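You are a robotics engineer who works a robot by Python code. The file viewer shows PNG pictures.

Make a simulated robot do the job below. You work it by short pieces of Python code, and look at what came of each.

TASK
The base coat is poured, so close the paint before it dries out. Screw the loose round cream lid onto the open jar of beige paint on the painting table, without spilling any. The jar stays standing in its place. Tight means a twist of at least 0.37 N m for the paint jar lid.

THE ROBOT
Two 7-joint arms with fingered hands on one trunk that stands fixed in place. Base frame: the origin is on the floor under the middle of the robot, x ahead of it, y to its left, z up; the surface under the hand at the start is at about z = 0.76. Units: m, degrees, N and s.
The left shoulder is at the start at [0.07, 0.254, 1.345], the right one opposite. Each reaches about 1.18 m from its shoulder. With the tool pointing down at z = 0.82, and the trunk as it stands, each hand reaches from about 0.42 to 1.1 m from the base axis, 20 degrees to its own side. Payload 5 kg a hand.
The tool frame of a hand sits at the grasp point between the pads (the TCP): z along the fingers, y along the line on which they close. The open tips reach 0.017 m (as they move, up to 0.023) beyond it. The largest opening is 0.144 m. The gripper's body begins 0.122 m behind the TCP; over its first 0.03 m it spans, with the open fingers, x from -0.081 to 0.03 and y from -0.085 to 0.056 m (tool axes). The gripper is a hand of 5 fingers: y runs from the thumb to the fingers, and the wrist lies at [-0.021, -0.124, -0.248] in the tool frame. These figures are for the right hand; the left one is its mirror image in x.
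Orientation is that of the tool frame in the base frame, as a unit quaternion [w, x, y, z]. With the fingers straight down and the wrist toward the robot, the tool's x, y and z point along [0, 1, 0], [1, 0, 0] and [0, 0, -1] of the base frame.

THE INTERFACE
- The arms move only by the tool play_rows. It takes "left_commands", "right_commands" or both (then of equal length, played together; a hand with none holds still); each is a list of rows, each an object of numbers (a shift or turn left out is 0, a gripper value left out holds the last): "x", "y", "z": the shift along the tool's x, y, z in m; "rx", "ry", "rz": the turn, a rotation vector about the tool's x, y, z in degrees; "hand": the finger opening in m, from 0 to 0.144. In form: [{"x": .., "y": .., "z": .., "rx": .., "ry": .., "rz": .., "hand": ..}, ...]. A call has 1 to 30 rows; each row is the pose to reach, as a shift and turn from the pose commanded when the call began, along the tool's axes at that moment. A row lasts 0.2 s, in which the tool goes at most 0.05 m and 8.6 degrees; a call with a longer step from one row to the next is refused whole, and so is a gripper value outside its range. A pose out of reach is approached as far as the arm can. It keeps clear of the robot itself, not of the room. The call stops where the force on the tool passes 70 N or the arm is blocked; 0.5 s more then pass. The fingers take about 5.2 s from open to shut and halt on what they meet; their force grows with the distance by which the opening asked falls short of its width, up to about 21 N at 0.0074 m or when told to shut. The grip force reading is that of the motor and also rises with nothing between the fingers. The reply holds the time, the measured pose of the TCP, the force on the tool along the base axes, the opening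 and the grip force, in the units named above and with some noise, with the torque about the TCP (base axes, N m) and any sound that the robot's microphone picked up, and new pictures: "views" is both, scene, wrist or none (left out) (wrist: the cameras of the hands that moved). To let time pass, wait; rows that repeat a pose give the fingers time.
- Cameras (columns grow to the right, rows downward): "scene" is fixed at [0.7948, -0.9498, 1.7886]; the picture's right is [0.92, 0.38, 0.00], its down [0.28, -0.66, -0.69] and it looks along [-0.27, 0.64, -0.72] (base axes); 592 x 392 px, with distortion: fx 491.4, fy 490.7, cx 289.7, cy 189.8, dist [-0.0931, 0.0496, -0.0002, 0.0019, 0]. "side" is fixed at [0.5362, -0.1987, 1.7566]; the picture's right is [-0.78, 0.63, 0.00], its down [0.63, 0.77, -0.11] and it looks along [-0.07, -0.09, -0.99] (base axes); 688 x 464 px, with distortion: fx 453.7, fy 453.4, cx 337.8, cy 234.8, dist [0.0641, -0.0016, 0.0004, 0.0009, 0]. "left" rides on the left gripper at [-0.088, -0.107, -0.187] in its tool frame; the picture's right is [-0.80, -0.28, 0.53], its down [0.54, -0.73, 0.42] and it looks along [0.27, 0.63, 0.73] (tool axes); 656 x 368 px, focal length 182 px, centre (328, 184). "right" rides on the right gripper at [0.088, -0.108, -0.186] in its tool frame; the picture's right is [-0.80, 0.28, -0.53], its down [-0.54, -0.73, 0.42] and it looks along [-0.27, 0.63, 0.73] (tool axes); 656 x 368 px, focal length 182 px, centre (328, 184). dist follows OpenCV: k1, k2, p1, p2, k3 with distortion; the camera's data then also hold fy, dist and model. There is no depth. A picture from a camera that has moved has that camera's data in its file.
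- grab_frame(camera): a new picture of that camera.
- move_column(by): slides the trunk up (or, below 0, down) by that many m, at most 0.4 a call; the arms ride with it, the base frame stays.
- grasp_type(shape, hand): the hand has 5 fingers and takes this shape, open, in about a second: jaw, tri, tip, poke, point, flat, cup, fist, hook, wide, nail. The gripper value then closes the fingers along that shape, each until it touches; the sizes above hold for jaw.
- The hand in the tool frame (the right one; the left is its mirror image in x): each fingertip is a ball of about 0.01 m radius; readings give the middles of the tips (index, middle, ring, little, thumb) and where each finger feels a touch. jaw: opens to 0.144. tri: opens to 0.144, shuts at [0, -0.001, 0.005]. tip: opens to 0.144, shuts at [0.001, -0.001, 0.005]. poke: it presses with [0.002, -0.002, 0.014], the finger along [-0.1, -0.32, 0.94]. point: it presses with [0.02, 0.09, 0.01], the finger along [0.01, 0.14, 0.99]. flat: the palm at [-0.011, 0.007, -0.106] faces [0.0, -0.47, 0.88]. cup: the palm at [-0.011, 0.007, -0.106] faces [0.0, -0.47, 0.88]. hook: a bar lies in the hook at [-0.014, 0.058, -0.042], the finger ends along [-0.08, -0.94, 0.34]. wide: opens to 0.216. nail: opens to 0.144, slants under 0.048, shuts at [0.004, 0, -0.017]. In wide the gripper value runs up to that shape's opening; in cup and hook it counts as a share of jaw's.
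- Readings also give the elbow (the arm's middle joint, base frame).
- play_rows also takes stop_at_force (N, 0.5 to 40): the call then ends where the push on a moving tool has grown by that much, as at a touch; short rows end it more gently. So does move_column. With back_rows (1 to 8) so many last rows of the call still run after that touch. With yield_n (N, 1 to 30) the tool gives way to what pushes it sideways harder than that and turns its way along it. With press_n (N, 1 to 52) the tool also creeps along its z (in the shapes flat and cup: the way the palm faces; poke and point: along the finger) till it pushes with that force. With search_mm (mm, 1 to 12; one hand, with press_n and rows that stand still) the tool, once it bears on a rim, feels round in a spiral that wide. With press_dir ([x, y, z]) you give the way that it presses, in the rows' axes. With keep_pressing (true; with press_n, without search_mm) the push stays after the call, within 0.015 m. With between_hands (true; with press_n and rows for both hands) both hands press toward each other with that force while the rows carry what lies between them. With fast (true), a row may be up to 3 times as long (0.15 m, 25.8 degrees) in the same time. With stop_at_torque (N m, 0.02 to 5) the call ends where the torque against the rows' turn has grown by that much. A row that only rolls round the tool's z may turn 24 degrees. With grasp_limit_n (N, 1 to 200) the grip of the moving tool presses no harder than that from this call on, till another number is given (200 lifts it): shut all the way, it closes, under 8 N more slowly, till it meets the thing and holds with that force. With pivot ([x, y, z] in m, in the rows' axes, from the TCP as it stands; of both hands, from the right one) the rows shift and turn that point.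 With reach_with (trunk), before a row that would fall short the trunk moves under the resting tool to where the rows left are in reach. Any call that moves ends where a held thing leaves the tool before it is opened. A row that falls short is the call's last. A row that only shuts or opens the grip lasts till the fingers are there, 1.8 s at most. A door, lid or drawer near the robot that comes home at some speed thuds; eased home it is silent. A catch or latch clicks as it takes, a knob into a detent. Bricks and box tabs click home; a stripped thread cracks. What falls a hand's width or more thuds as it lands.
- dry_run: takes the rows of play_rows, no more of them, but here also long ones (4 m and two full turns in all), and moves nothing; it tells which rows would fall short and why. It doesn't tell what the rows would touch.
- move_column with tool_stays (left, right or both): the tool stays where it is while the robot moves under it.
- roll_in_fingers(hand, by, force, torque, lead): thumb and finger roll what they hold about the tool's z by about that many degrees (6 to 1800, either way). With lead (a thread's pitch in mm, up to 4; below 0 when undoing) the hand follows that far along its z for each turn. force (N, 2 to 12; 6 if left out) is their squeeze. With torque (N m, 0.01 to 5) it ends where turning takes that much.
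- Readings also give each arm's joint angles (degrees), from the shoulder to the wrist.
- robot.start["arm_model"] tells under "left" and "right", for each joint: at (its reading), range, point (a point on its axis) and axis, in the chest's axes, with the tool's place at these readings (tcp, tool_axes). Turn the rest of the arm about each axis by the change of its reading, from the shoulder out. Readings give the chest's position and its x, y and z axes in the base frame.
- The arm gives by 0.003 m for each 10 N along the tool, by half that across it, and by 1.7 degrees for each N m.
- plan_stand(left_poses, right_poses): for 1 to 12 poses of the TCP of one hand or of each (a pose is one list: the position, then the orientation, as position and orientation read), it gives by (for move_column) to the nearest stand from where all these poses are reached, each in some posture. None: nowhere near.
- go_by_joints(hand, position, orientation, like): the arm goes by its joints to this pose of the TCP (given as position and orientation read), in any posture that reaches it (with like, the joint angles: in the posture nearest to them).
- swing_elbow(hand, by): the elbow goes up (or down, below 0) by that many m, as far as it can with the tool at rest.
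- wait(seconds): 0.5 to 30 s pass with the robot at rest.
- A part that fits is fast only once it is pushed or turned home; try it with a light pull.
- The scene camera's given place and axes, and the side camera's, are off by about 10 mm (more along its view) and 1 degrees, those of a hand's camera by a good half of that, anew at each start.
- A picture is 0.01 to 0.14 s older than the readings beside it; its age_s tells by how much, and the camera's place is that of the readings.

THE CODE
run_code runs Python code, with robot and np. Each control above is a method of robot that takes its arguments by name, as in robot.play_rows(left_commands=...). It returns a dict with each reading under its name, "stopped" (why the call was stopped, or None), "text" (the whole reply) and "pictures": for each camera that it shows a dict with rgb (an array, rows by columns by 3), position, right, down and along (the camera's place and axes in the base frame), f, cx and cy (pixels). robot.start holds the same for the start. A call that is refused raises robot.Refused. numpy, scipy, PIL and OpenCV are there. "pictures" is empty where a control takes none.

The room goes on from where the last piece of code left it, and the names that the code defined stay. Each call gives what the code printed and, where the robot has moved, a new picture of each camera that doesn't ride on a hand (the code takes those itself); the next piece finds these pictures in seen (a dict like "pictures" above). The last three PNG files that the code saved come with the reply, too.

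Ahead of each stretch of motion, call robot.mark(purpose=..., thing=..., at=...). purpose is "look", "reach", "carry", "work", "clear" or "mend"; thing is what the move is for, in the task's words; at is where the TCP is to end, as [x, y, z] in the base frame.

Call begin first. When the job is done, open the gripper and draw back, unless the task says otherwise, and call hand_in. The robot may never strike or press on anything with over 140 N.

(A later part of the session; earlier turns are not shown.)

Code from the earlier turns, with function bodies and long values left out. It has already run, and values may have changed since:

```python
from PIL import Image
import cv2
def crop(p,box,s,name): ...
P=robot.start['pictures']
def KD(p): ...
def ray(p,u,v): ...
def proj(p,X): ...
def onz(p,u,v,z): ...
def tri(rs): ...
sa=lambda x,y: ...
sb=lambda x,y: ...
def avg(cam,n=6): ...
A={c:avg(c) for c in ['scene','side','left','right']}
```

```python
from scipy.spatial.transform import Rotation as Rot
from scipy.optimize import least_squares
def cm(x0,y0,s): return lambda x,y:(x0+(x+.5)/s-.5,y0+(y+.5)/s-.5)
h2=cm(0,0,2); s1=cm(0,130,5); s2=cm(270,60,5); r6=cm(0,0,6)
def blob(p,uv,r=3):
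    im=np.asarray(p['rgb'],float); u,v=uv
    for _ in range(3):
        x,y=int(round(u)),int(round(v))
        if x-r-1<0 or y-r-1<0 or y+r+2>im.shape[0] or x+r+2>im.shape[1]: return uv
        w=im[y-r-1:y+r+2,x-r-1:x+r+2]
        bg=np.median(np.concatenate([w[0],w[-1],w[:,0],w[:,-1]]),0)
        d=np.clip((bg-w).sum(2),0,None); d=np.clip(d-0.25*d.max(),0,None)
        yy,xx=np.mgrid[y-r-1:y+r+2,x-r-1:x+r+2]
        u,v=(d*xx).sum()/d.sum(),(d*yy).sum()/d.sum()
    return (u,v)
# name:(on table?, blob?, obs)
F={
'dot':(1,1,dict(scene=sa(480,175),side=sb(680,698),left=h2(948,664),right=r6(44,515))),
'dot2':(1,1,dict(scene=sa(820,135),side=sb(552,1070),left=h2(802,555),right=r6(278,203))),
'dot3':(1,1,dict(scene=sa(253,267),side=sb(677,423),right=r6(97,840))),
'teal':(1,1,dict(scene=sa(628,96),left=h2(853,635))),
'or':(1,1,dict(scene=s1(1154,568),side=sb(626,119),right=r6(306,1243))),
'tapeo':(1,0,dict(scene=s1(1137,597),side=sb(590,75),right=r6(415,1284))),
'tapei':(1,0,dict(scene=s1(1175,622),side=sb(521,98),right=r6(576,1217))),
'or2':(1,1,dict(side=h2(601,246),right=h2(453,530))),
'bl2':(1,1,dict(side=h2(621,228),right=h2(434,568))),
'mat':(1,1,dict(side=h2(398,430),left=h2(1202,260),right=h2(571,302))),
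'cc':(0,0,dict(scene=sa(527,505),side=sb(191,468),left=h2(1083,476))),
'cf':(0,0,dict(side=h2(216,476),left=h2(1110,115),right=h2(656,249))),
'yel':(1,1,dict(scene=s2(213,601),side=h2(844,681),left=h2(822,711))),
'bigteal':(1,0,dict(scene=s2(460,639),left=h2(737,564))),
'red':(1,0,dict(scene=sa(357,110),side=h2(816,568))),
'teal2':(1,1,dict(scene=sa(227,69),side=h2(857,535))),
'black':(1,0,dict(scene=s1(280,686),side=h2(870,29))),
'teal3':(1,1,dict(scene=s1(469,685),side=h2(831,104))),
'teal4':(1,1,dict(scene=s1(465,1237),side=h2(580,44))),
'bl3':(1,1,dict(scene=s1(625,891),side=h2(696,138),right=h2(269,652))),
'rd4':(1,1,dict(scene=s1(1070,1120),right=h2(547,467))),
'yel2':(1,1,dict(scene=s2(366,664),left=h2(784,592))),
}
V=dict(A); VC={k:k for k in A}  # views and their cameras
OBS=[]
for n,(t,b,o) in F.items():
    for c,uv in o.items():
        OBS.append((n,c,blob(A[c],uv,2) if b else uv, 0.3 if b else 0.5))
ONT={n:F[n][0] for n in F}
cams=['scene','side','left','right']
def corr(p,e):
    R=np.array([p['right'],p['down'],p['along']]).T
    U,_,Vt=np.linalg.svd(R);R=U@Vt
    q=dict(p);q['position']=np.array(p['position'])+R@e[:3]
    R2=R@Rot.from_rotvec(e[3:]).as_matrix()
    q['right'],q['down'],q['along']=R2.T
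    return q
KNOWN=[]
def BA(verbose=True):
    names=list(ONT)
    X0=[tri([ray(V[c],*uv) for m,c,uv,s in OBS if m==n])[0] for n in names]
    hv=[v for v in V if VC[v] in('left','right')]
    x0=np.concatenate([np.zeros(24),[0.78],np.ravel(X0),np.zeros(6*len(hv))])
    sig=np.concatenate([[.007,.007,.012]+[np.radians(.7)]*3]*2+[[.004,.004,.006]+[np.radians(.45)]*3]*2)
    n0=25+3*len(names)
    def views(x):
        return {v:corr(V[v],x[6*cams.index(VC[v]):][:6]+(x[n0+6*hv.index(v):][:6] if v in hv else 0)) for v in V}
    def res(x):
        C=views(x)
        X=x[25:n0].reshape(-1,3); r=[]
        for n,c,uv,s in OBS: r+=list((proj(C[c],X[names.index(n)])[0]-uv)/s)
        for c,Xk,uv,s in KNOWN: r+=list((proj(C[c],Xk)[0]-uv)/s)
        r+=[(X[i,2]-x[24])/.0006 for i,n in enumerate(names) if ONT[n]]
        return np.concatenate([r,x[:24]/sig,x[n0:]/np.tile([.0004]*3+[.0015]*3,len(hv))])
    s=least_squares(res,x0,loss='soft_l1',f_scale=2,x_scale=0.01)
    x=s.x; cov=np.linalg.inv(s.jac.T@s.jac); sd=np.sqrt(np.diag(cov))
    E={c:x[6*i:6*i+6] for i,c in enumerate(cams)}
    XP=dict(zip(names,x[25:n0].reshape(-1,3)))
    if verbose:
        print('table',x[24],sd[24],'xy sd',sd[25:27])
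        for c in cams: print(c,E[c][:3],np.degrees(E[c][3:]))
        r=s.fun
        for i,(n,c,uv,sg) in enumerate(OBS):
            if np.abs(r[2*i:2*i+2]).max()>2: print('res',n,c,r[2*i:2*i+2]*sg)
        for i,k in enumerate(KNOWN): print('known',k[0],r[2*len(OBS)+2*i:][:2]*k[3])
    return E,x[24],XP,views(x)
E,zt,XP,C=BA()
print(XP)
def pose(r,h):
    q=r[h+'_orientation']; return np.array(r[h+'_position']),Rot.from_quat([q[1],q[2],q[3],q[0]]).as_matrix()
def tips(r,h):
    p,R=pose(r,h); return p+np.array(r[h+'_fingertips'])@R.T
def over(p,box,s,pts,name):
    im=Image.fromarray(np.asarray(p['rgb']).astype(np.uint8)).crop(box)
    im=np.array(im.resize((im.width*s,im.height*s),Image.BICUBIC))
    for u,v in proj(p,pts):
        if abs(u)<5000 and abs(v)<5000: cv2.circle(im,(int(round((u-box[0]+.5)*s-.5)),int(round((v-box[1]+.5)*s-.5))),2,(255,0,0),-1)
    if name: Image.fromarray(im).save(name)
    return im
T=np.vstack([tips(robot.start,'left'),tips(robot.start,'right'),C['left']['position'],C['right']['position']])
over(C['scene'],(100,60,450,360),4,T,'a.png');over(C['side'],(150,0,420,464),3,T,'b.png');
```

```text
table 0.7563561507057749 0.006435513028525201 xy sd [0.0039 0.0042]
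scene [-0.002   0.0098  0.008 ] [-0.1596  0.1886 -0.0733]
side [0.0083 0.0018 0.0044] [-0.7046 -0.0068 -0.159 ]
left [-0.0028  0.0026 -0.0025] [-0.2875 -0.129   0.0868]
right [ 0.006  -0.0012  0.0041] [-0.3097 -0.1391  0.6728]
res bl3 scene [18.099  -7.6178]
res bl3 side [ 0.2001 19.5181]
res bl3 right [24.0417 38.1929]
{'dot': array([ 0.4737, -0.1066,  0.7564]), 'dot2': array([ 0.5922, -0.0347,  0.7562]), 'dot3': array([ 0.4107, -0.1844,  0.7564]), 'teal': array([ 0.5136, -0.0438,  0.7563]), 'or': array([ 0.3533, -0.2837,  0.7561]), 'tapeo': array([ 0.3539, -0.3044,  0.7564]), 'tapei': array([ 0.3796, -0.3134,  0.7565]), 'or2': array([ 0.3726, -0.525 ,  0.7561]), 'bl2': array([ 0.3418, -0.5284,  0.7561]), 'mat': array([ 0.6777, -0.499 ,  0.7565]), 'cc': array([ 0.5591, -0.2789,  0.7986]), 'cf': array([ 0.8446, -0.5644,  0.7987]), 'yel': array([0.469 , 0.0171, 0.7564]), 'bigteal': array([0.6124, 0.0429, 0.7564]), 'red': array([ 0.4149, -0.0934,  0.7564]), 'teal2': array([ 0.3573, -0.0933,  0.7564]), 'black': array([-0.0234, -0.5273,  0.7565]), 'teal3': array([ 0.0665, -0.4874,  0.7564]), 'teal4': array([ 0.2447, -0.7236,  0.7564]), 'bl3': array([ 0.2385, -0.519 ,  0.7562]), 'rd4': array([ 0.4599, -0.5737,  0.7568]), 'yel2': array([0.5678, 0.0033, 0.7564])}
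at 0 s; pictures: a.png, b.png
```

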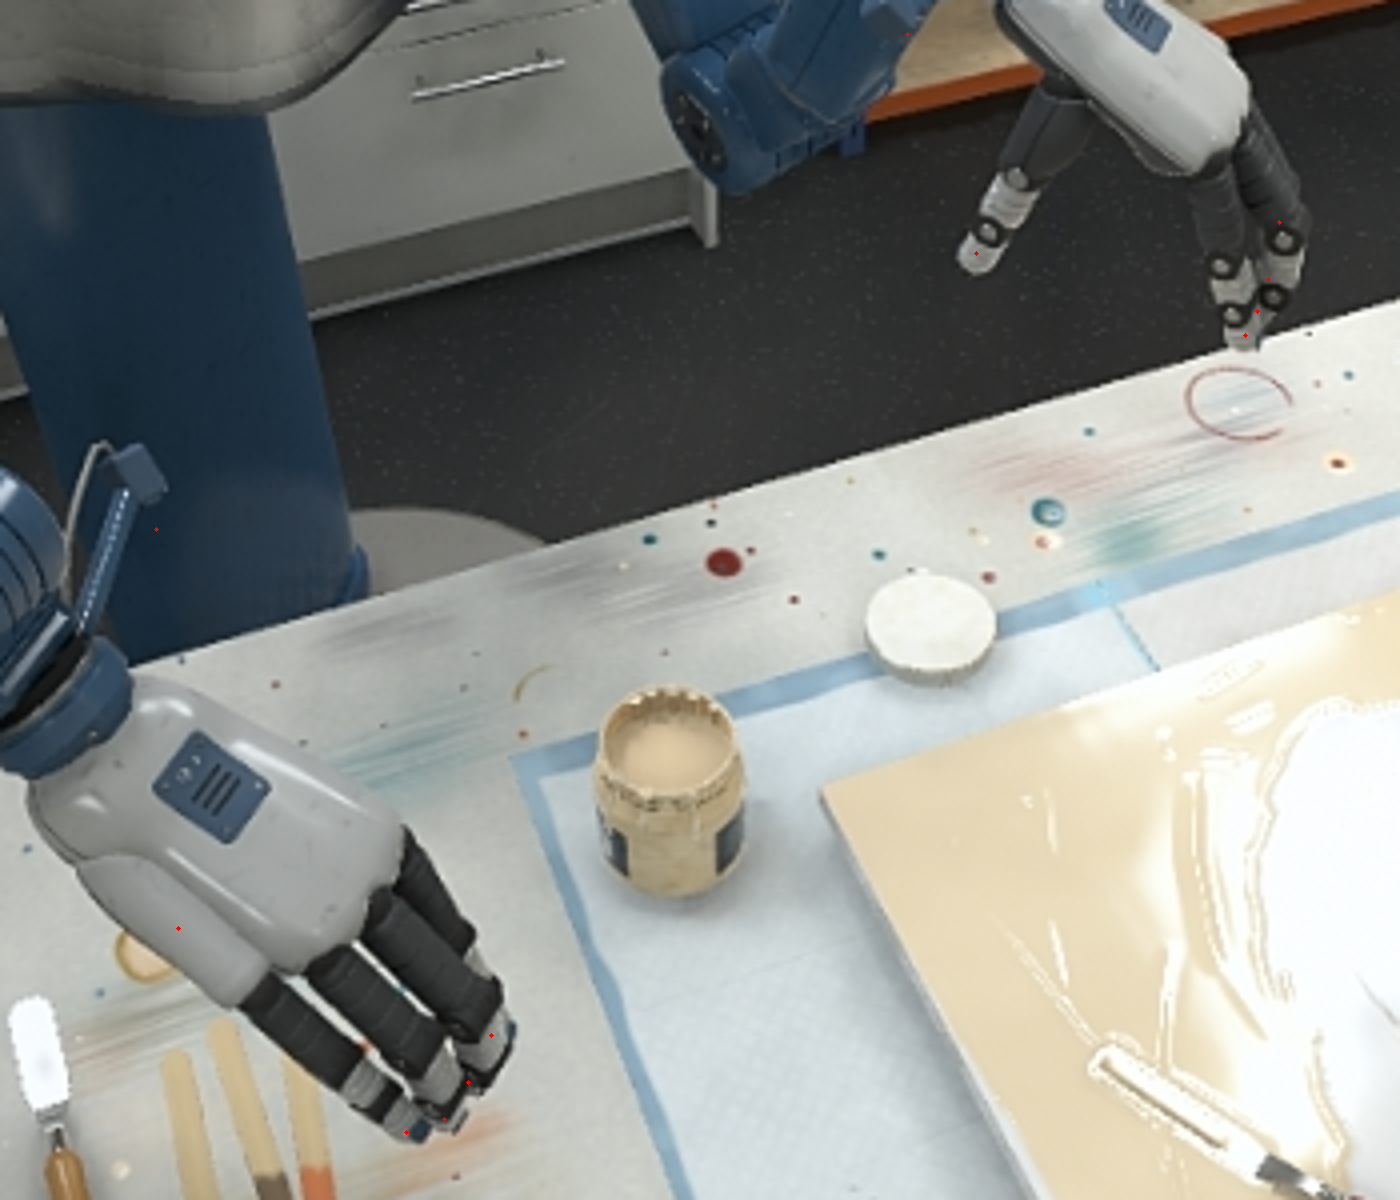

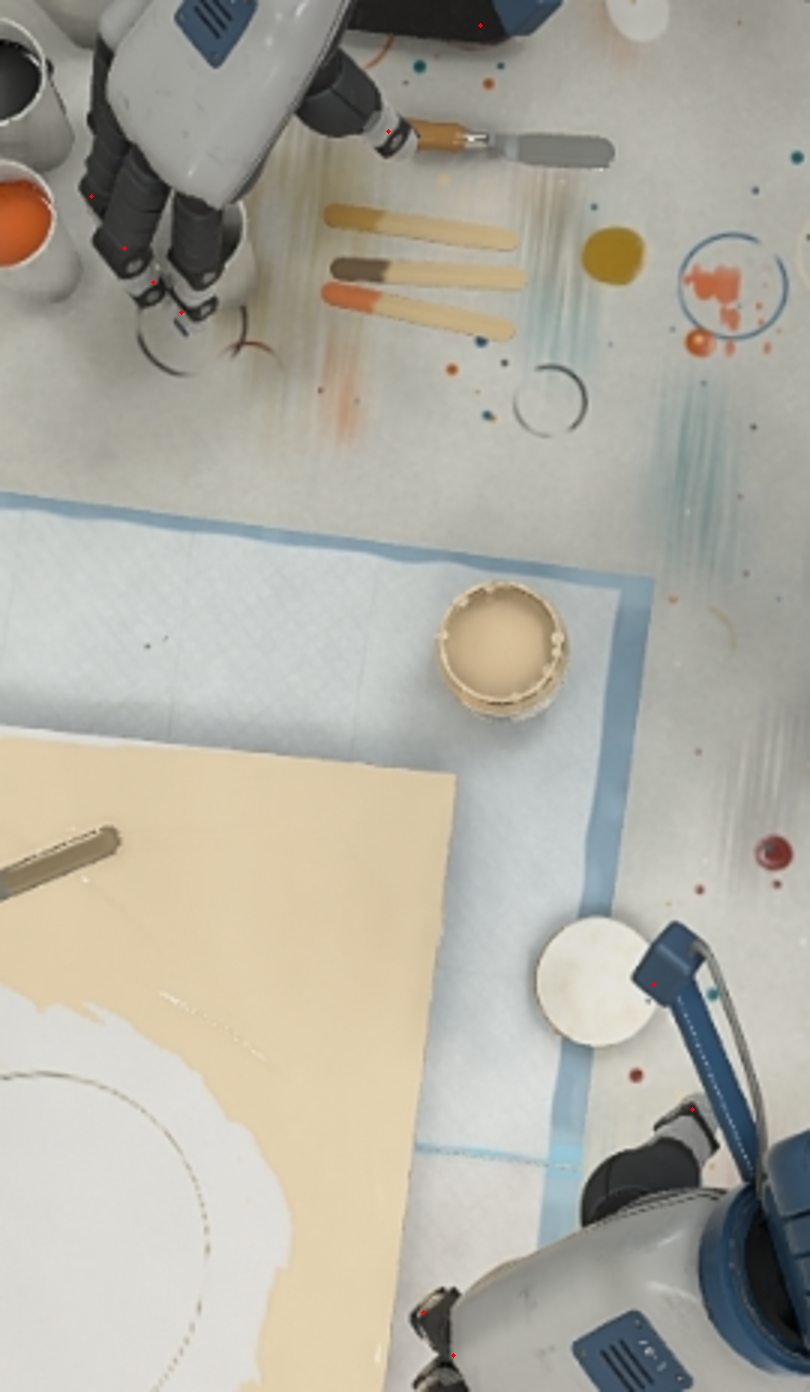

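```python
OBS=[o for o in OBS if o[0]!='bl3']; ONT.pop('bl3')
s4=cm(100,60,4); d3=cm(150,0,3)
TL=tips(robot.start,'left');TR=tips(robot.start,'right')
KNOWN=[('scene',TL[4],s4(977,255),1.0),('scene',TL[0],s4(1243,334),1.0),('side',TR[4],d3(397,142),1.5),('side',TL[4],d3(697,1112),1.5)]
E,zt,XP,C=BA()
def circ(c,r,n=48):
    a=np.linspace(0,2*np.pi,n,endpoint=False); return np.c_[c[0]+r*np.cos(a),c[1]+r*np.sin(a),np.full(n,c[2])]
def fitc(obs,x0):
    f=lambda x:[np.linalg.norm(onz(C[c],*uv,x[2])[:2]-x[:2])-x[3] for c,uv in obs]
    s=least_squares(f,x0); return s.x,np.abs(s.fun).max()
lidobs=[('right',r6(*p)) for p in [(174,287),(320,221),(500,249),(662,380),(510,449),(350,419),(230,360),(600,305)]]+[('scene',sa(*p)) for p in [(606,213),(720,130),(834,215),(720,298)]]+[('side',sb(*p)) for p in [(353,883),(480,754),(480,1012)]]+[('left',h2(*p)) for p in [(823,540),(862,505),(926,564),(885,602)]]
jarobs=[('right',r6(*p)) for p in [(640,730),(840,618),(1108,790),(905,895),(750,852),(1000,657),(680,805)]]+[('scene',sa(*p)) for p in [(140,420),(260,324),(382,424),(260,526)]]+[('side',sb(*p)) for p in [(160,204),(281,82),(403,204),(281,324)]]
lid,e=fitc(lidobs,[.57,-.1,.77,.045]);print('lid',lid,e)
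jar,e=fitc(jarobs,[.48,-.32,.86,.04]);print('jar',jar,e)
pts=np.vstack([circ(lid,lid[3]),circ([lid[0],lid[1],zt],lid[3]),circ(jar,jar[3]),circ([jar[0],jar[1],zt],.046),circ([jar[0],jar[1],jar[2]-.03],.046)])
over(C['scene'],(230,185,370,295),7,pts,'a.png');over(C['left'],(390,220,656,340),5,pts,'b.png');over(C['right'],(0,0,220,230),5,pts,'c.png');
print(XP)
```

```text
table 0.7579726117314894 0.0041862740870850365 xy sd [0.0017 0.002 ]
scene [-0.0001  0.0049 -0.0021] [-0.4272  0.0239 -0.1103]
side [0.0023 0.0058 0.0019] [-0.2608  0.1841 -0.2061]
left [-0.0007  0.0001 -0.0044] [-0.2954 -0.0865  0.0276]
right [0.0077 0.0027 0.0035] [-0.0708  0.0789  0.8189]
known scene [ 0.0882 -0.1203]
known scene [0.2452 0.4981]
known side [-0.7891 -1.1852]
known side [ 0.4345 -0.1544]
lid [ 0.5713 -0.1076  0.7746  0.0438] 0.001736251243076456
jar [ 0.4802 -0.3282  0.8633  0.0405] 0.002039345481505951
{'dot': array([ 0.4736, -0.111 ,  0.7579]), 'dot2': array([ 0.5922, -0.039 ,  0.7579]), 'dot3': array([ 0.4105, -0.189 ,  0.7579]), 'teal': array([ 0.5135, -0.0481,  0.7579]), 'or': array([ 0.353 , -0.2883,  0.7578]), 'tapeo': array([ 0.3536, -0.3089,  0.758 ]), 'tapei': array([ 0.3793, -0.3178,  0.7581]), 'or2': array([ 0.3721, -0.5291,  0.7579]), 'bl2': array([ 0.3414, -0.5323,  0.758 ]), 'mat': array([ 0.6778, -0.5031,  0.7582]), 'cc': array([ 0.5592, -0.2831,  0.8002]), 'cf': array([ 0.8446, -0.5682,  0.8008]), 'yel': array([0.4689, 0.0128, 0.758 ]), 'bigteal': array([0.6123, 0.0387, 0.758 ]), 'red': array([ 0.4146, -0.0977,  0.758 ]), 'teal2': array([ 0.3568, -0.0976,  0.7579]), 'black': array([-0.0267, -0.5339,  0.7581]), 'teal3': array([ 0.064 , -0.4936,  0.758 ]), 'teal4': array([ 0.2433, -0.7307,  0.7579]), 'rd4': array([ 0.4595, -0.5781,  0.7579]), 'yel2': array([ 0.5678, -0.001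 ,  0.758 ])}
at 0 s; pictures: a.png, b.png, c.png
```

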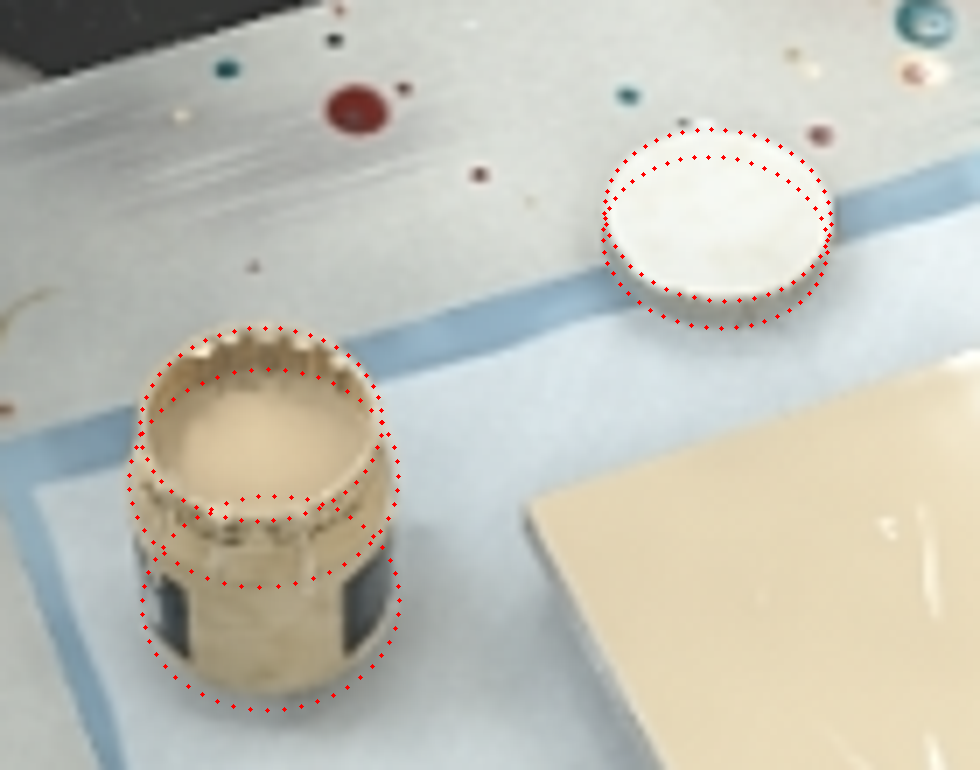

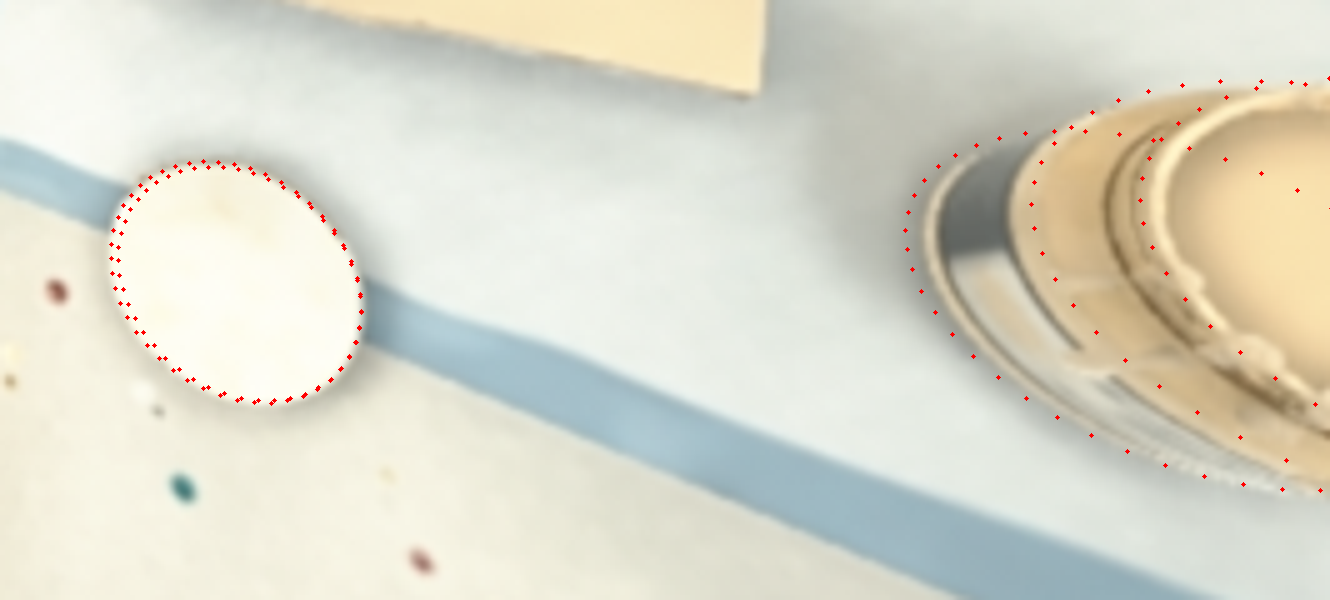

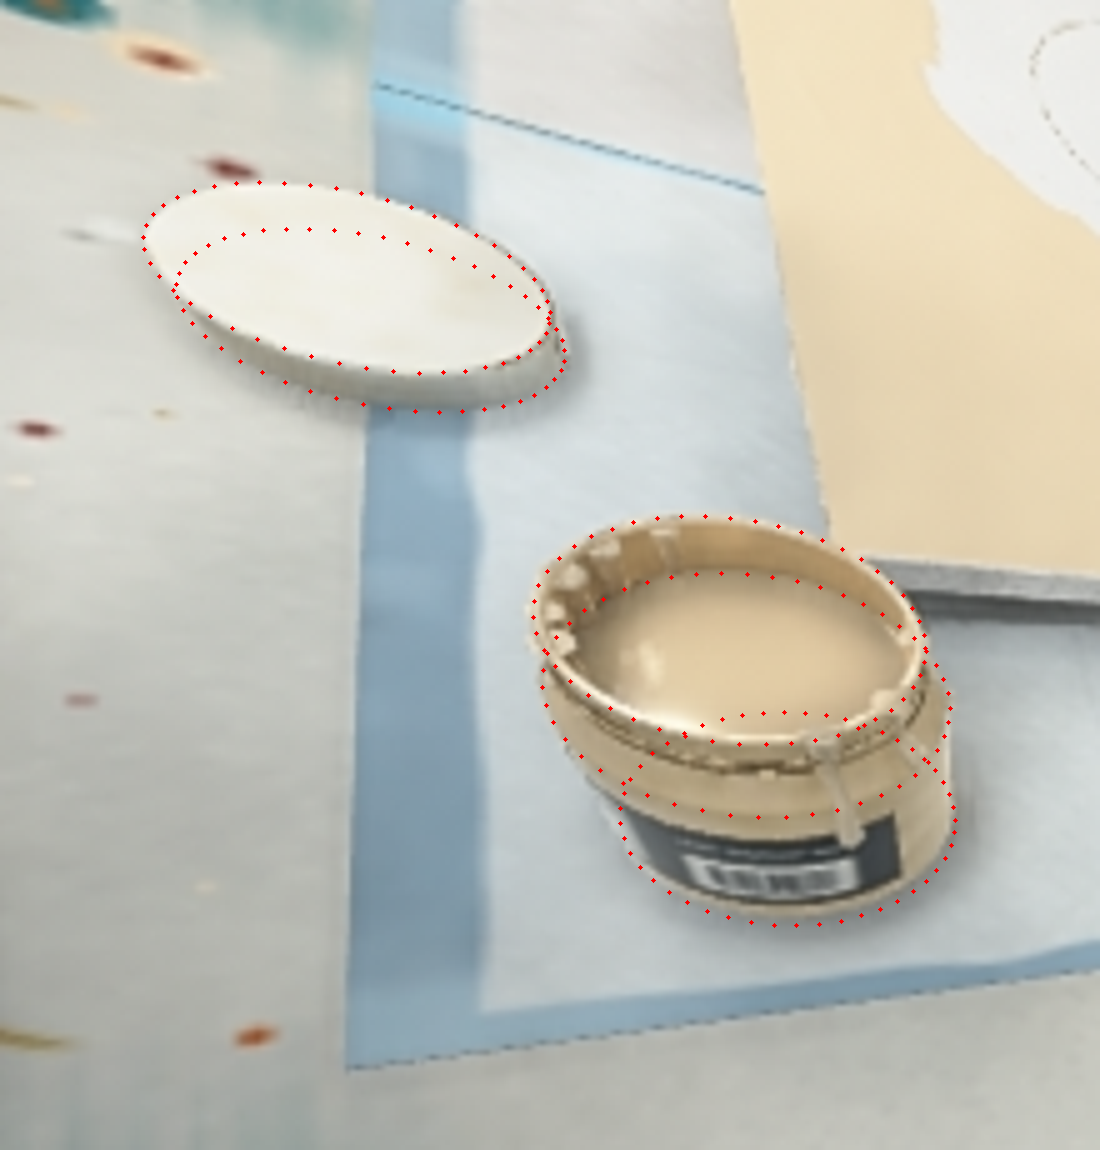

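```python
def Rdown(psi):
    a=np.radians(psi); y=np.array([np.cos(a),np.sin(a),0]); z=np.array([0,0,-1.]); return np.c_[np.cross(y,z),y,z]
def Rside(phi,th):
    a=np.radians(phi);t=np.radians(th); f=np.array([np.cos(a),np.sin(a),0]);up=np.array([0,0,1.])
    z=f*np.cos(t)-up*np.sin(t); x=f*np.sin(t)+up*np.cos(t); return np.c_[x,np.cross(z,x),z]
def row(p0,R0,p,R,hand=None):
    d=R0.T@(np.array(p)-p0); rv=Rot.from_matrix(R0.T@R).as_rotvec(degrees=True)
    r=dict(zip(['x','y','z','rx','ry','rz'],map(float,[*d,*rv])))
    if hand is not None: r['hand']=float(hand)
    return r
def quat(R):
    q=Rot.from_matrix(R).as_quat(); return [float(q[3]),*map(float,q[:3])]
last=robot.start
pl,Rl=pose(last,'left');pr,Rr=pose(last,'right')
for ps0 in [0,20,40]:
    W=[([lid[0],lid[1],.85],Rdown(0)),([lid[0],lid[1],.78],Rdown(0)),([lid[0],lid[1],.9],Rdown(0)),([jar[0],jar[1],.9],Rdown(ps0))]+[([jar[0],jar[1],.875],Rdown(a)) for a in range(ps0,-161,-20)]
    print(ps0,robot.dry_run(left_commands=[row(pl,Rl,*w) for w in W])['text'])
for phi in [30,45,60]:
    R=Rside(phi,18); f=np.array([np.cos(np.radians(phi)),np.sin(np.radians(phi)),0]); g=np.array([jar[0],jar[1],.823])-.01*f
    W=[(g-.1*f+[0,0,.04],R),(g,R)]
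    print(phi,robot.dry_run(right_commands=[row(pr,Rr,*w) for w in W])['text'])
print('bottle base',onz(C['scene'],*s1(140,1020),zt),'cap',[onz(C['scene'],*s1(5,830),z) for z in(.9,.95,1.0)])
print('cup',tri([ray(C['scene'],*s1(912,1285)),ray(C['side'],*d3(195,232))]))
```

```text
0 every row is in reach
left fingertips at the last pose, as now bent (base frame): [[0.401, -0.346, 0.871], [0.409, -0.37, 0.87], [0.416, -0.392, 0.876], [0.426, -0.411, 0.902], [0.558, -0.298, 0.873]]
20 left hand would fall short: row 4, 5, 6 (row 4: the arm would meet the robot's body; short by 0.096 m and 8.0 degrees; another posture of the arm reaches the last pose; with reach_with the robot looks for a place from which the rows are in reach)
left fingertips at the last pose, as now bent (base frame): [[0.401, -0.346, 0.871], [0.409, -0.37, 0.87], [0.416, -0.392, 0.876], [0.426, -0.411, 0.902], [0.558, -0.298, 0.873]]
40 left hand would fall short: row 4, 5, 6, 7 (row 4: the arm would meet the robot's body; short by 0.142 m and 24.0 degrees; another posture of the arm reaches the last pose; with reach_with the robot looks for a place from which the rows are in reach)
left fingertips at the last pose, as now bent (base frame): [[0.401, -0.346, 0.871], [0.409, -0.37, 0.87], [0.416, -0.392, 0.876], [0.426, -0.411, 0.902], [0.558, -0.298, 0.873]]
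30 every row is in reach
right fingertips at the last pose, as now bent (base frame): [[0.517, -0.398, 0.832], [0.512, -0.402, 0.808], [0.502, -0.409, 0.788], [0.473, -0.423, 0.775], [0.431, -0.258, 0.824]]
45 every row is in reach
right fingertips at the last pose, as now bent (base frame): [[0.535, -0.386, 0.832], [0.531, -0.391, 0.808], [0.522, -0.401, 0.788], [0.498, -0.421, 0.775], [0.415, -0.273, 0.824]]
60 every row is in reach
right fingertips at the last pose, as now bent (base frame): [[0.548, -0.369, 0.832], [0.546, -0.376, 0.808], [0.54, -0.387, 0.788], [0.522, -0.413, 0.775], [0.404, -0.291, 0.824]]
bottle base [ 0.0389 -0.7085  0.758 ] cap [array([ 0.0267, -0.6979,  0.9   ]), array([ 0.0701, -0.7124,  0.95  ]), array([ 0.1135, -0.7268,  1.    ])]
cup (array([ 0.4622, -0.6915,  0.8355]), [0.0018, 0.0018])
at 0 s; pictures: scene, side
```

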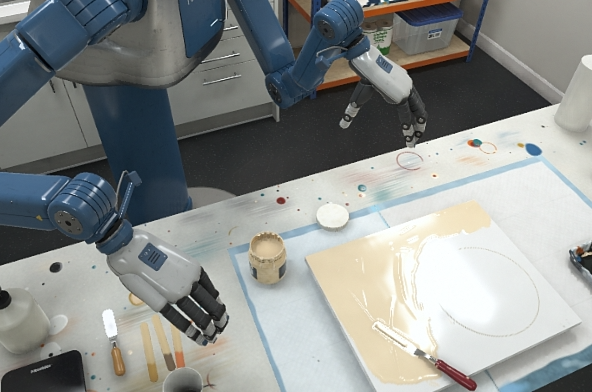

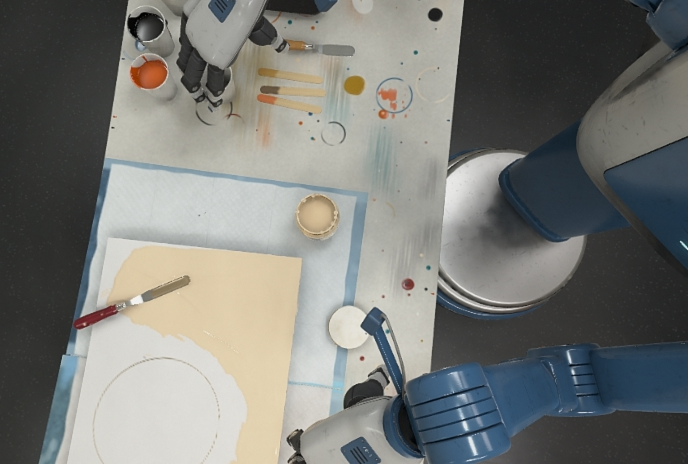

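```python
from scipy.spatial.transform import Slerp
from scipy.interpolate import PchipInterpolator
def path(p0,R0,W,h0=None,h1=None,step=.035,ang=7,nmin=3):
    Ps=np.array([p0]+[w[0] for w in W],float); Rs=Rot.from_matrix([R0]+[w[1] for w in W])
    d=[max(np.linalg.norm(Ps[i+1]-Ps[i])/step,np.degrees((Rs[i].inv()*Rs[i+1]).magnitude())/ang,1e-3) for i in range(len(W))]
    t=np.r_[0,np.cumsum(d)]; f=PchipInterpolator(t,Ps); g=Slerp(t,Rs)
    n=max(nmin,int(np.ceil(t[-1]*1.25)))
    u=np.arange(1,n+1)/n; s=np.clip((0.35*u+0.65*(3*u**2-2*u**3))*t[-1],0,t[-1])
    return [row(p0,R0,f(si),g(si).as_matrix(),None if h1 is None else h0+(h1-h0)*ui) for si,ui in zip(s,u)]
def show(r):
    global last; last=r; print(r['text'])
tgt=[lid[0],lid[1],.825]
robot.mark(purpose='reach',thing='cream lid',at=[float(lid[0]),float(lid[1]),0.781])
r=robot.grasp_type(shape='tri',hand='left'); print(r['left_fingertips'])
show(robot.play_rows(left_commands=path(*pose(r,'left'),[(tgt,Rdown(-10))],.144,.112)))
L1=avg('left'); crop(L1,(200,100,656,368),3,'a.png')
```

```text
[[-0.012, 0.0815, 0.0052], [0.0121, 0.0823, 0.0062], [0.0355, -0.0097, -0.0746], [0.0516, -0.0133, -0.0799], [-0.0004, -0.0837, 0.0035]]
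time: 4.0
left_position: [0.5704, -0.1064, 0.827]
left_orientation: [0.001, 0.766, 0.642, 0.0]
left_ft_force: [0.0, 0.6, 0.7]
left_torque: [-0.06, -0.05, 0.01]
left_gripper_width: 0.1121
left_grasp_force: 0.1
left_shape: tri
left_fingertips: [[-0.0118, 0.0665, 0.006], [0.0122, 0.0654, 0.0052], [0.0356, -0.0096, -0.0787], [0.0508, -0.012, -0.0881], [-0.0002, -0.0673, 0.0045]]
left_joint angles: [17.6, 5.9, -51.5, 112.2, -7.5, -90.7, 42.1]
left_elbow: [0.2289, 0.2762, 0.9063]
right_position: [0.428, -0.5907, 0.9694]
right_orientation: [-0.001, 0.707, 0.708, -0.001]
right_ft_force: [0.7, 0.5, -0.2]
right_torque: [0.02, 0.01, 0.02]
right_gripper_width: 0.1437
right_grasp_force: 0.1
right_shape: jaw
right_fingertips: [[0.0091, 0.0811, 0.005], [-0.0161, 0.0828, 0.0057], [-0.0392, 0.0836, -0.0008], [-0.0609, 0.0801, -0.0259], [-0.0004, -0.0833, 0.0028]]
right_joint angles: [-51.0, 51.3, 51.2, 130.6, 62.7, -63.6, 8.7]
right_elbow: [-0.1248, -0.6347, 1.1594]
left joints allow a turn about the tool's z of: [250.0, -30.0]
trunk travel left (down, up): [-0.443, 0.497]
chest position: [0.0026, -0.003, 1.3446]
chest axes: [[1.0, 0.0, -0.0026], [0.0, 1.0, 0.0029], [0.0026, -0.0029, 1.0]]
at 4 s; pictures: scene, side, a.png
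```

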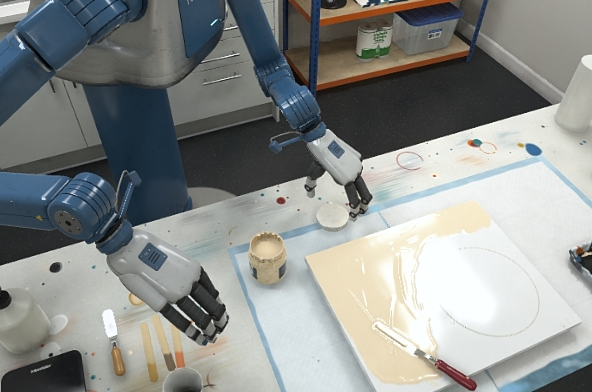

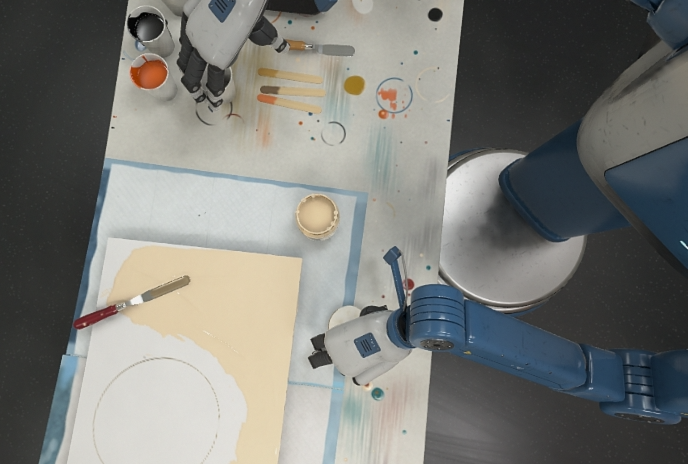

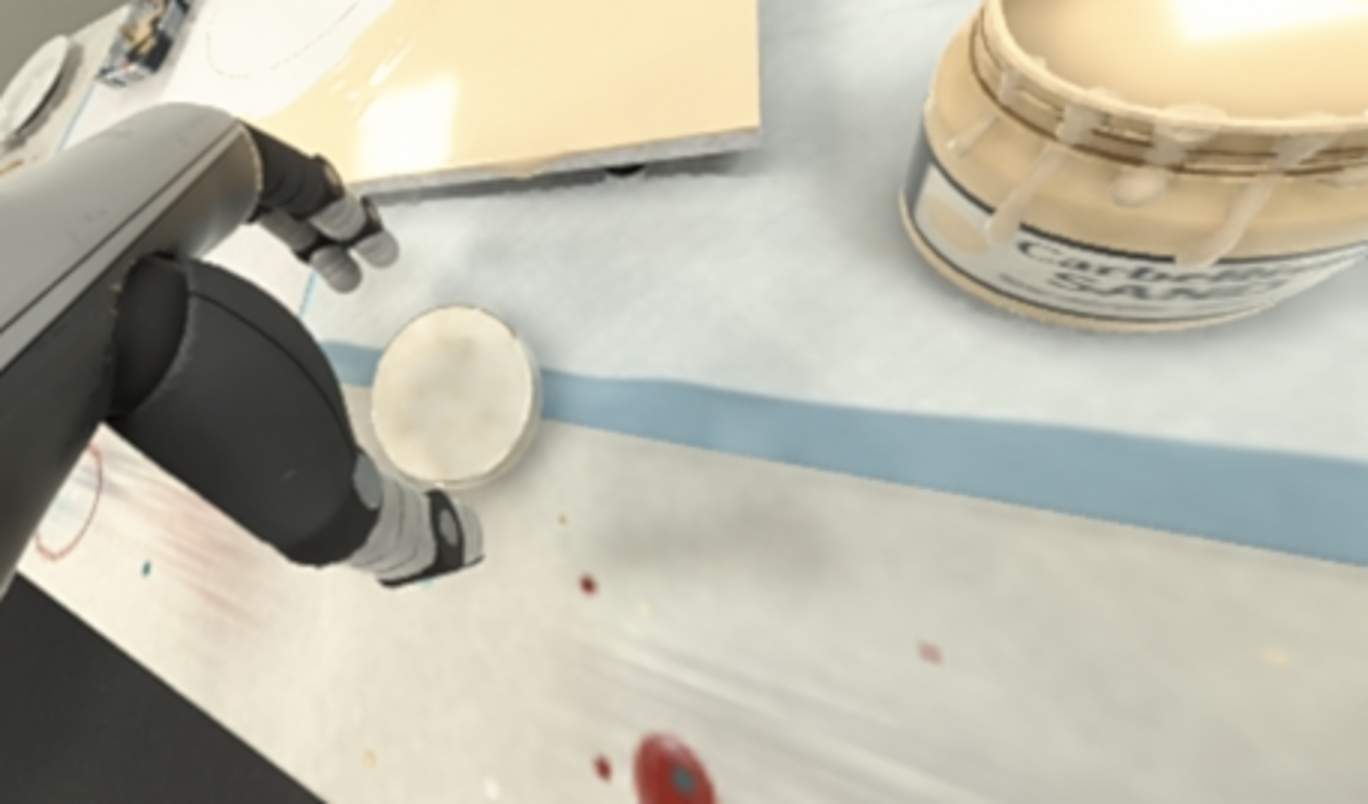

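```python
l3=cm(200,100,3)
V['L1']=L1;VC['L1']='left'
OBS+=[('dot','L1',blob(L1,l3(588,584),4),.3),('dot3','L1',blob(L1,l3(930,653),5),.4),('yel','L1',l3(370,758),.5),('cc','L1',l3(758,127),.5)]
ONT['t5']=1;OBS+=[('t5','L1',blob(L1,l3(146,568),3),.3),('t5','scene',blob(A['scene'],s2(511,540),2),.3)]
ONT['r5']=1;OBS+=[('r5','L1',blob(L1,l3(602,768),4),.3),('r5','scene',sa(404,89),.4),('r5','side',d3(777,884),.4)]
ONT['y5']=1;OBS+=[('y5','L1',blob(L1,l3(562,518),3),.3),('y5','right',blob(A['right'],r6(195,495),3),.3),('y5','side',sb(617,727),.4)]
TL1=tips(last,'left')
KNOWN+=[('L1',TL1[0],l3(379,249),1.0),('L1',TL1[1],l3(342,273),1.0)]
E,zt,XP,C=BA()
lidobs2=lidobs+[('L1',l3(*p)) for p in [(372,400),(460,306),(533,385),(447,484),(398,332),(513,331),(509,455),(392,459)]]*2
lid,e=fitc(lidobs2,lid);print('lid',lid,e)
jarobs2=jarobs+[('L1',l3(*p)) for p in [(986,20),(1050,88),(1135,120),(1250,135),(1355,130)]]
jar,e=fitc(jarobs2,jar);print('jar',jar,e)
pts=np.vstack([circ(lid,lid[3]),circ([lid[0],lid[1],zt],lid[3]),circ(jar,jar[3]),circ([jar[0],jar[1],zt+.005],.044),circ([jar[0],jar[1],jar[2]-.03],.044),TL1])
over(C['L1'],(280,80,656,320),4,pts,'a.png');
```

```text
table 0.7590080547316054 0.002164233872722237 xy sd [0.0012 0.0011]
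scene [-0.0015  0.0063 -0.0049] [-0.3515  0.1203 -0.1642]
side [ 0.0036  0.0038 -0.0012] [-0.3904  0.0381 -0.2298]
left [ 0.0001 -0.001  -0.009 ] [-0.0619 -0.5163  0.0969]
right [0.0094 0.0023 0.0029] [0.0227 0.1268 0.8286]
known scene [-0.2659  0.1555]
known scene [-0.3197  0.7651]
known side [-0.0439 -0.5381]
known side [ 0.5016 -0.5199]
known L1 [-0.4091 -0.7149]
known L1 [-0.2993 -0.0351]
lid [ 0.5725 -0.1082  0.7762  0.0443] 0.00207522707667971
jar [ 0.4811 -0.3292  0.8649  0.0405] 0.002452507312635424
at 4 s; pictures: a.png
```

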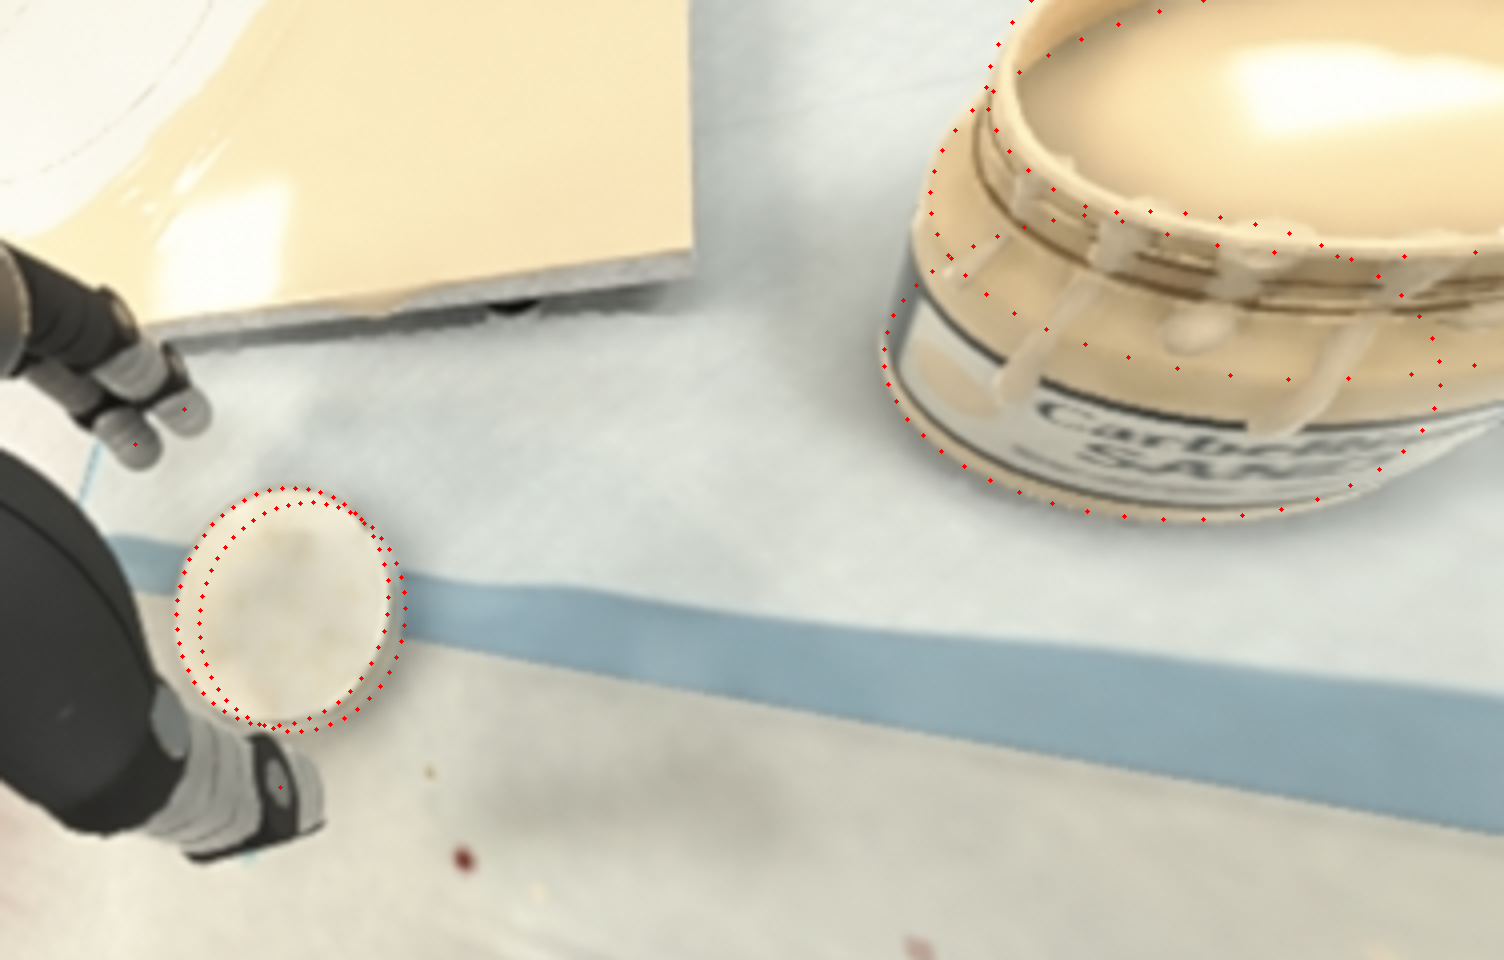

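```python
def now(n=6):
    rs=[robot.grab_frame(camera='scene') for _ in range(n)]
    o={}
    for k in rs[0]:
        if k.startswith(('left_','right_')) and not isinstance(rs[0][k],str):
            try:
                a=np.array([r[k] for r in rs],float)
                if 'orientation' in k: a=a*np.sign(a@a[0])[:,None]
                o[k]=a.mean(0)
            except Exception: pass
    return o
N=now(); print(N)
if 'left_position' not in N: N=last
p,R=pose(N,'left')
rows=[row(p,R,[lid[0],lid[1],z],Rdown(-10)) for z in (.815,.80,.788,.781,.7765)]
show(robot.play_rows(left_commands=rows,stop_at_force=3))
L2=avg('left'); over(corr(L2,E['left']),(280,130,440,320),6,np.vstack([circ(lid,lid[3]),tips(last,'left')]),'a.png');
```

```text
{}
time: 6.8
left_position: [0.5707, -0.1069, 0.7774]
left_orientation: [0.001, 0.766, 0.642, 0.0]
left_ft_force: [-0.7, 0.3, 1.5]
left_torque: [0.01, -0.08, -0.02]
left_gripper_width: 0.1117
left_grasp_force: 0.1
left_shape: tri
left_fingertips: [[-0.0118, 0.0665, 0.006], [0.0122, 0.0654, 0.0052], [0.0356, -0.0096, -0.0787], [0.0508, -0.012, -0.0881], [-0.0002, -0.0673, 0.0045]]
left_joint angles: [15.9, 7.0, -52.5, 108.0, -8.7, -84.7, 43.8]
left_elbow: [0.2186, 0.2864, 0.9013]
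right_position: [0.428, -0.5908, 0.9694]
right_orientation: [-0.001, 0.707, 0.708, -0.001]
right_ft_force: [0.7, -1.3, -1.4]
right_torque: [0.02, -0.01, -0.06]
right_gripper_width: 0.1437
right_grasp_force: 0.0
right_shape: jaw
right_fingertips: [[0.0091, 0.0811, 0.005], [-0.0161, 0.0828, 0.0057], [-0.0392, 0.0836, -0.0008], [-0.0609, 0.0801, -0.0259], [-0.0004, -0.0833, 0.0028]]
right_joint angles: [-50.9, 51.3, 51.1, 130.5, 62.7, -63.5, 8.7]
right_elbow: [-0.1287, -0.6368, 1.1553]
left joints allow a turn about the tool's z of: [240.0, -30.0]
trunk travel left (down, up): [-0.443, 0.497]
chest position: [0.0024, -0.003, 1.3448]
chest axes: [[1.0, 0.0, -0.0024], [0.0, 1.0, 0.0028], [0.0024, -0.0028, 1.0]]
stopped in row 5 (left hand): the force on the tool changed by as much as was asked; the commanded pose now lies on the row's line, as far along as the tool got
at 7 s; pictures: scene, side, a.png
```

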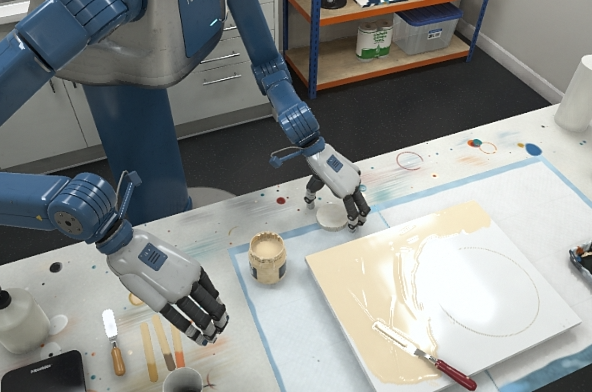

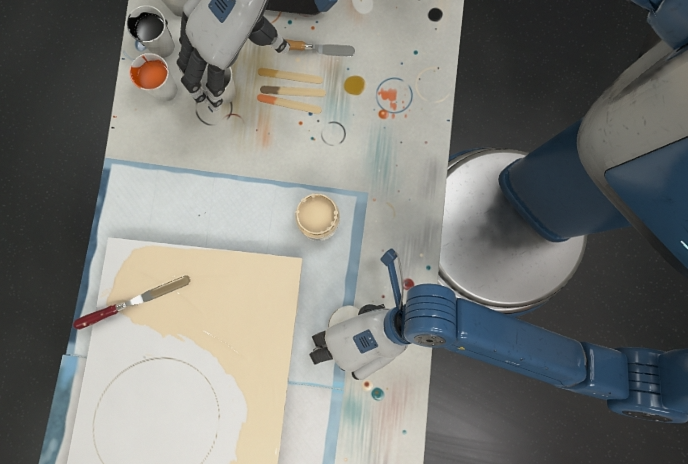

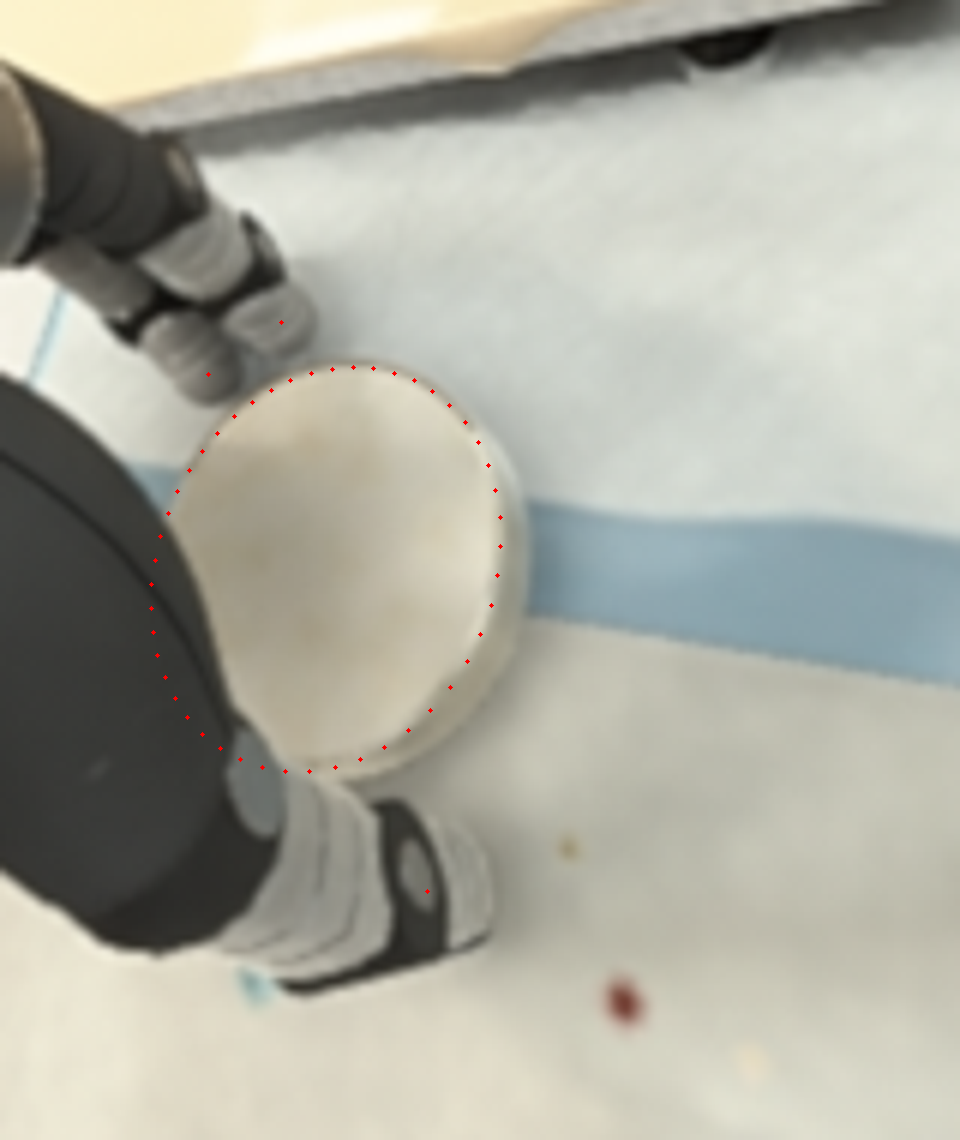

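```python
show(robot.play_rows(left_commands=[dict(z=-.0005,hand=.095),dict(z=-.0005,hand=.07),dict(z=-.0005,hand=.07)]))
G=last
L3=avg('left'); over(corr(L3,E['left']),(280,130,440,320),6,np.vstack([circ(lid,lid[3]),tips(last,'left')]),'a.png');
S3=avg('scene'); over(corr(S3,E['scene']),(290,170,390,250),9,np.vstack([circ(lid,lid[3]),tips(last,'left')]),'b.png');
```

```text
time: 9.1
left_position: [0.5717, -0.1067, 0.7785]
left_orientation: [0.001, 0.766, 0.642, 0.0]
left_ft_force: [-0.2, 1.1, 0.8]
left_mean force: [-0.05, 0.01, 0.05]
left_torque: [0.02, 0.01, -0.01]
left_gripper_width: 0.0798
left_grasp_force: 20.9
left_shape: tri
left_fingertips: [[-0.0127, 0.0518, 0.0059], [0.0123, 0.0508, 0.0053], [0.0352, -0.0093, -0.0877], [0.0519, -0.0098, -0.0957], [-0.0001, -0.05, 0.0039]]
left_touch: [[-0.0101, 0.0443, 0.0058], [0.0103, 0.0455, 0.0057], -, -, [-0.0006, -0.042, 0.0038]]
left_joint angles: [16.0, 6.9, -52.5, 107.9, -8.6, -84.9, 43.8]
left_elbow: [0.2193, 0.2814, 0.9002]
right_position: [0.428, -0.5907, 0.9694]
right_orientation: [-0.001, 0.707, 0.708, -0.001]
right_ft_force: [-0.2, 1.1, -0.4]
right_mean force: [-0.41, 0.14, -0.03]
right_torque: [0.02, 0.0, -0.03]
right_gripper_width: 0.1437
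right_grasp_force: 0.1
right_shape: jaw
right_fingertips: [[0.0091, 0.0811, 0.005], [-0.0161, 0.0828, 0.0057], [-0.0392, 0.0836, -0.0008], [-0.0609, 0.0801, -0.0259], [-0.0004, -0.0833, 0.0028]]
right_joint angles: [-51.0, 51.3, 51.1, 130.6, 62.7, -63.5, 8.7]
right_elbow: [-0.1287, -0.6368, 1.1553]
left joints allow a turn about the tool's z of: [240.0, -30.0]
trunk travel left (down, up): [-0.443, 0.497]
chest position: [0.0025, -0.003, 1.3449]
chest axes: [[1.0, 0.0, -0.0025], [0.0, 1.0, 0.0028], [0.0025, -0.0028, 1.0]]
at 9 s; pictures: scene, side, a.png, b.png
```

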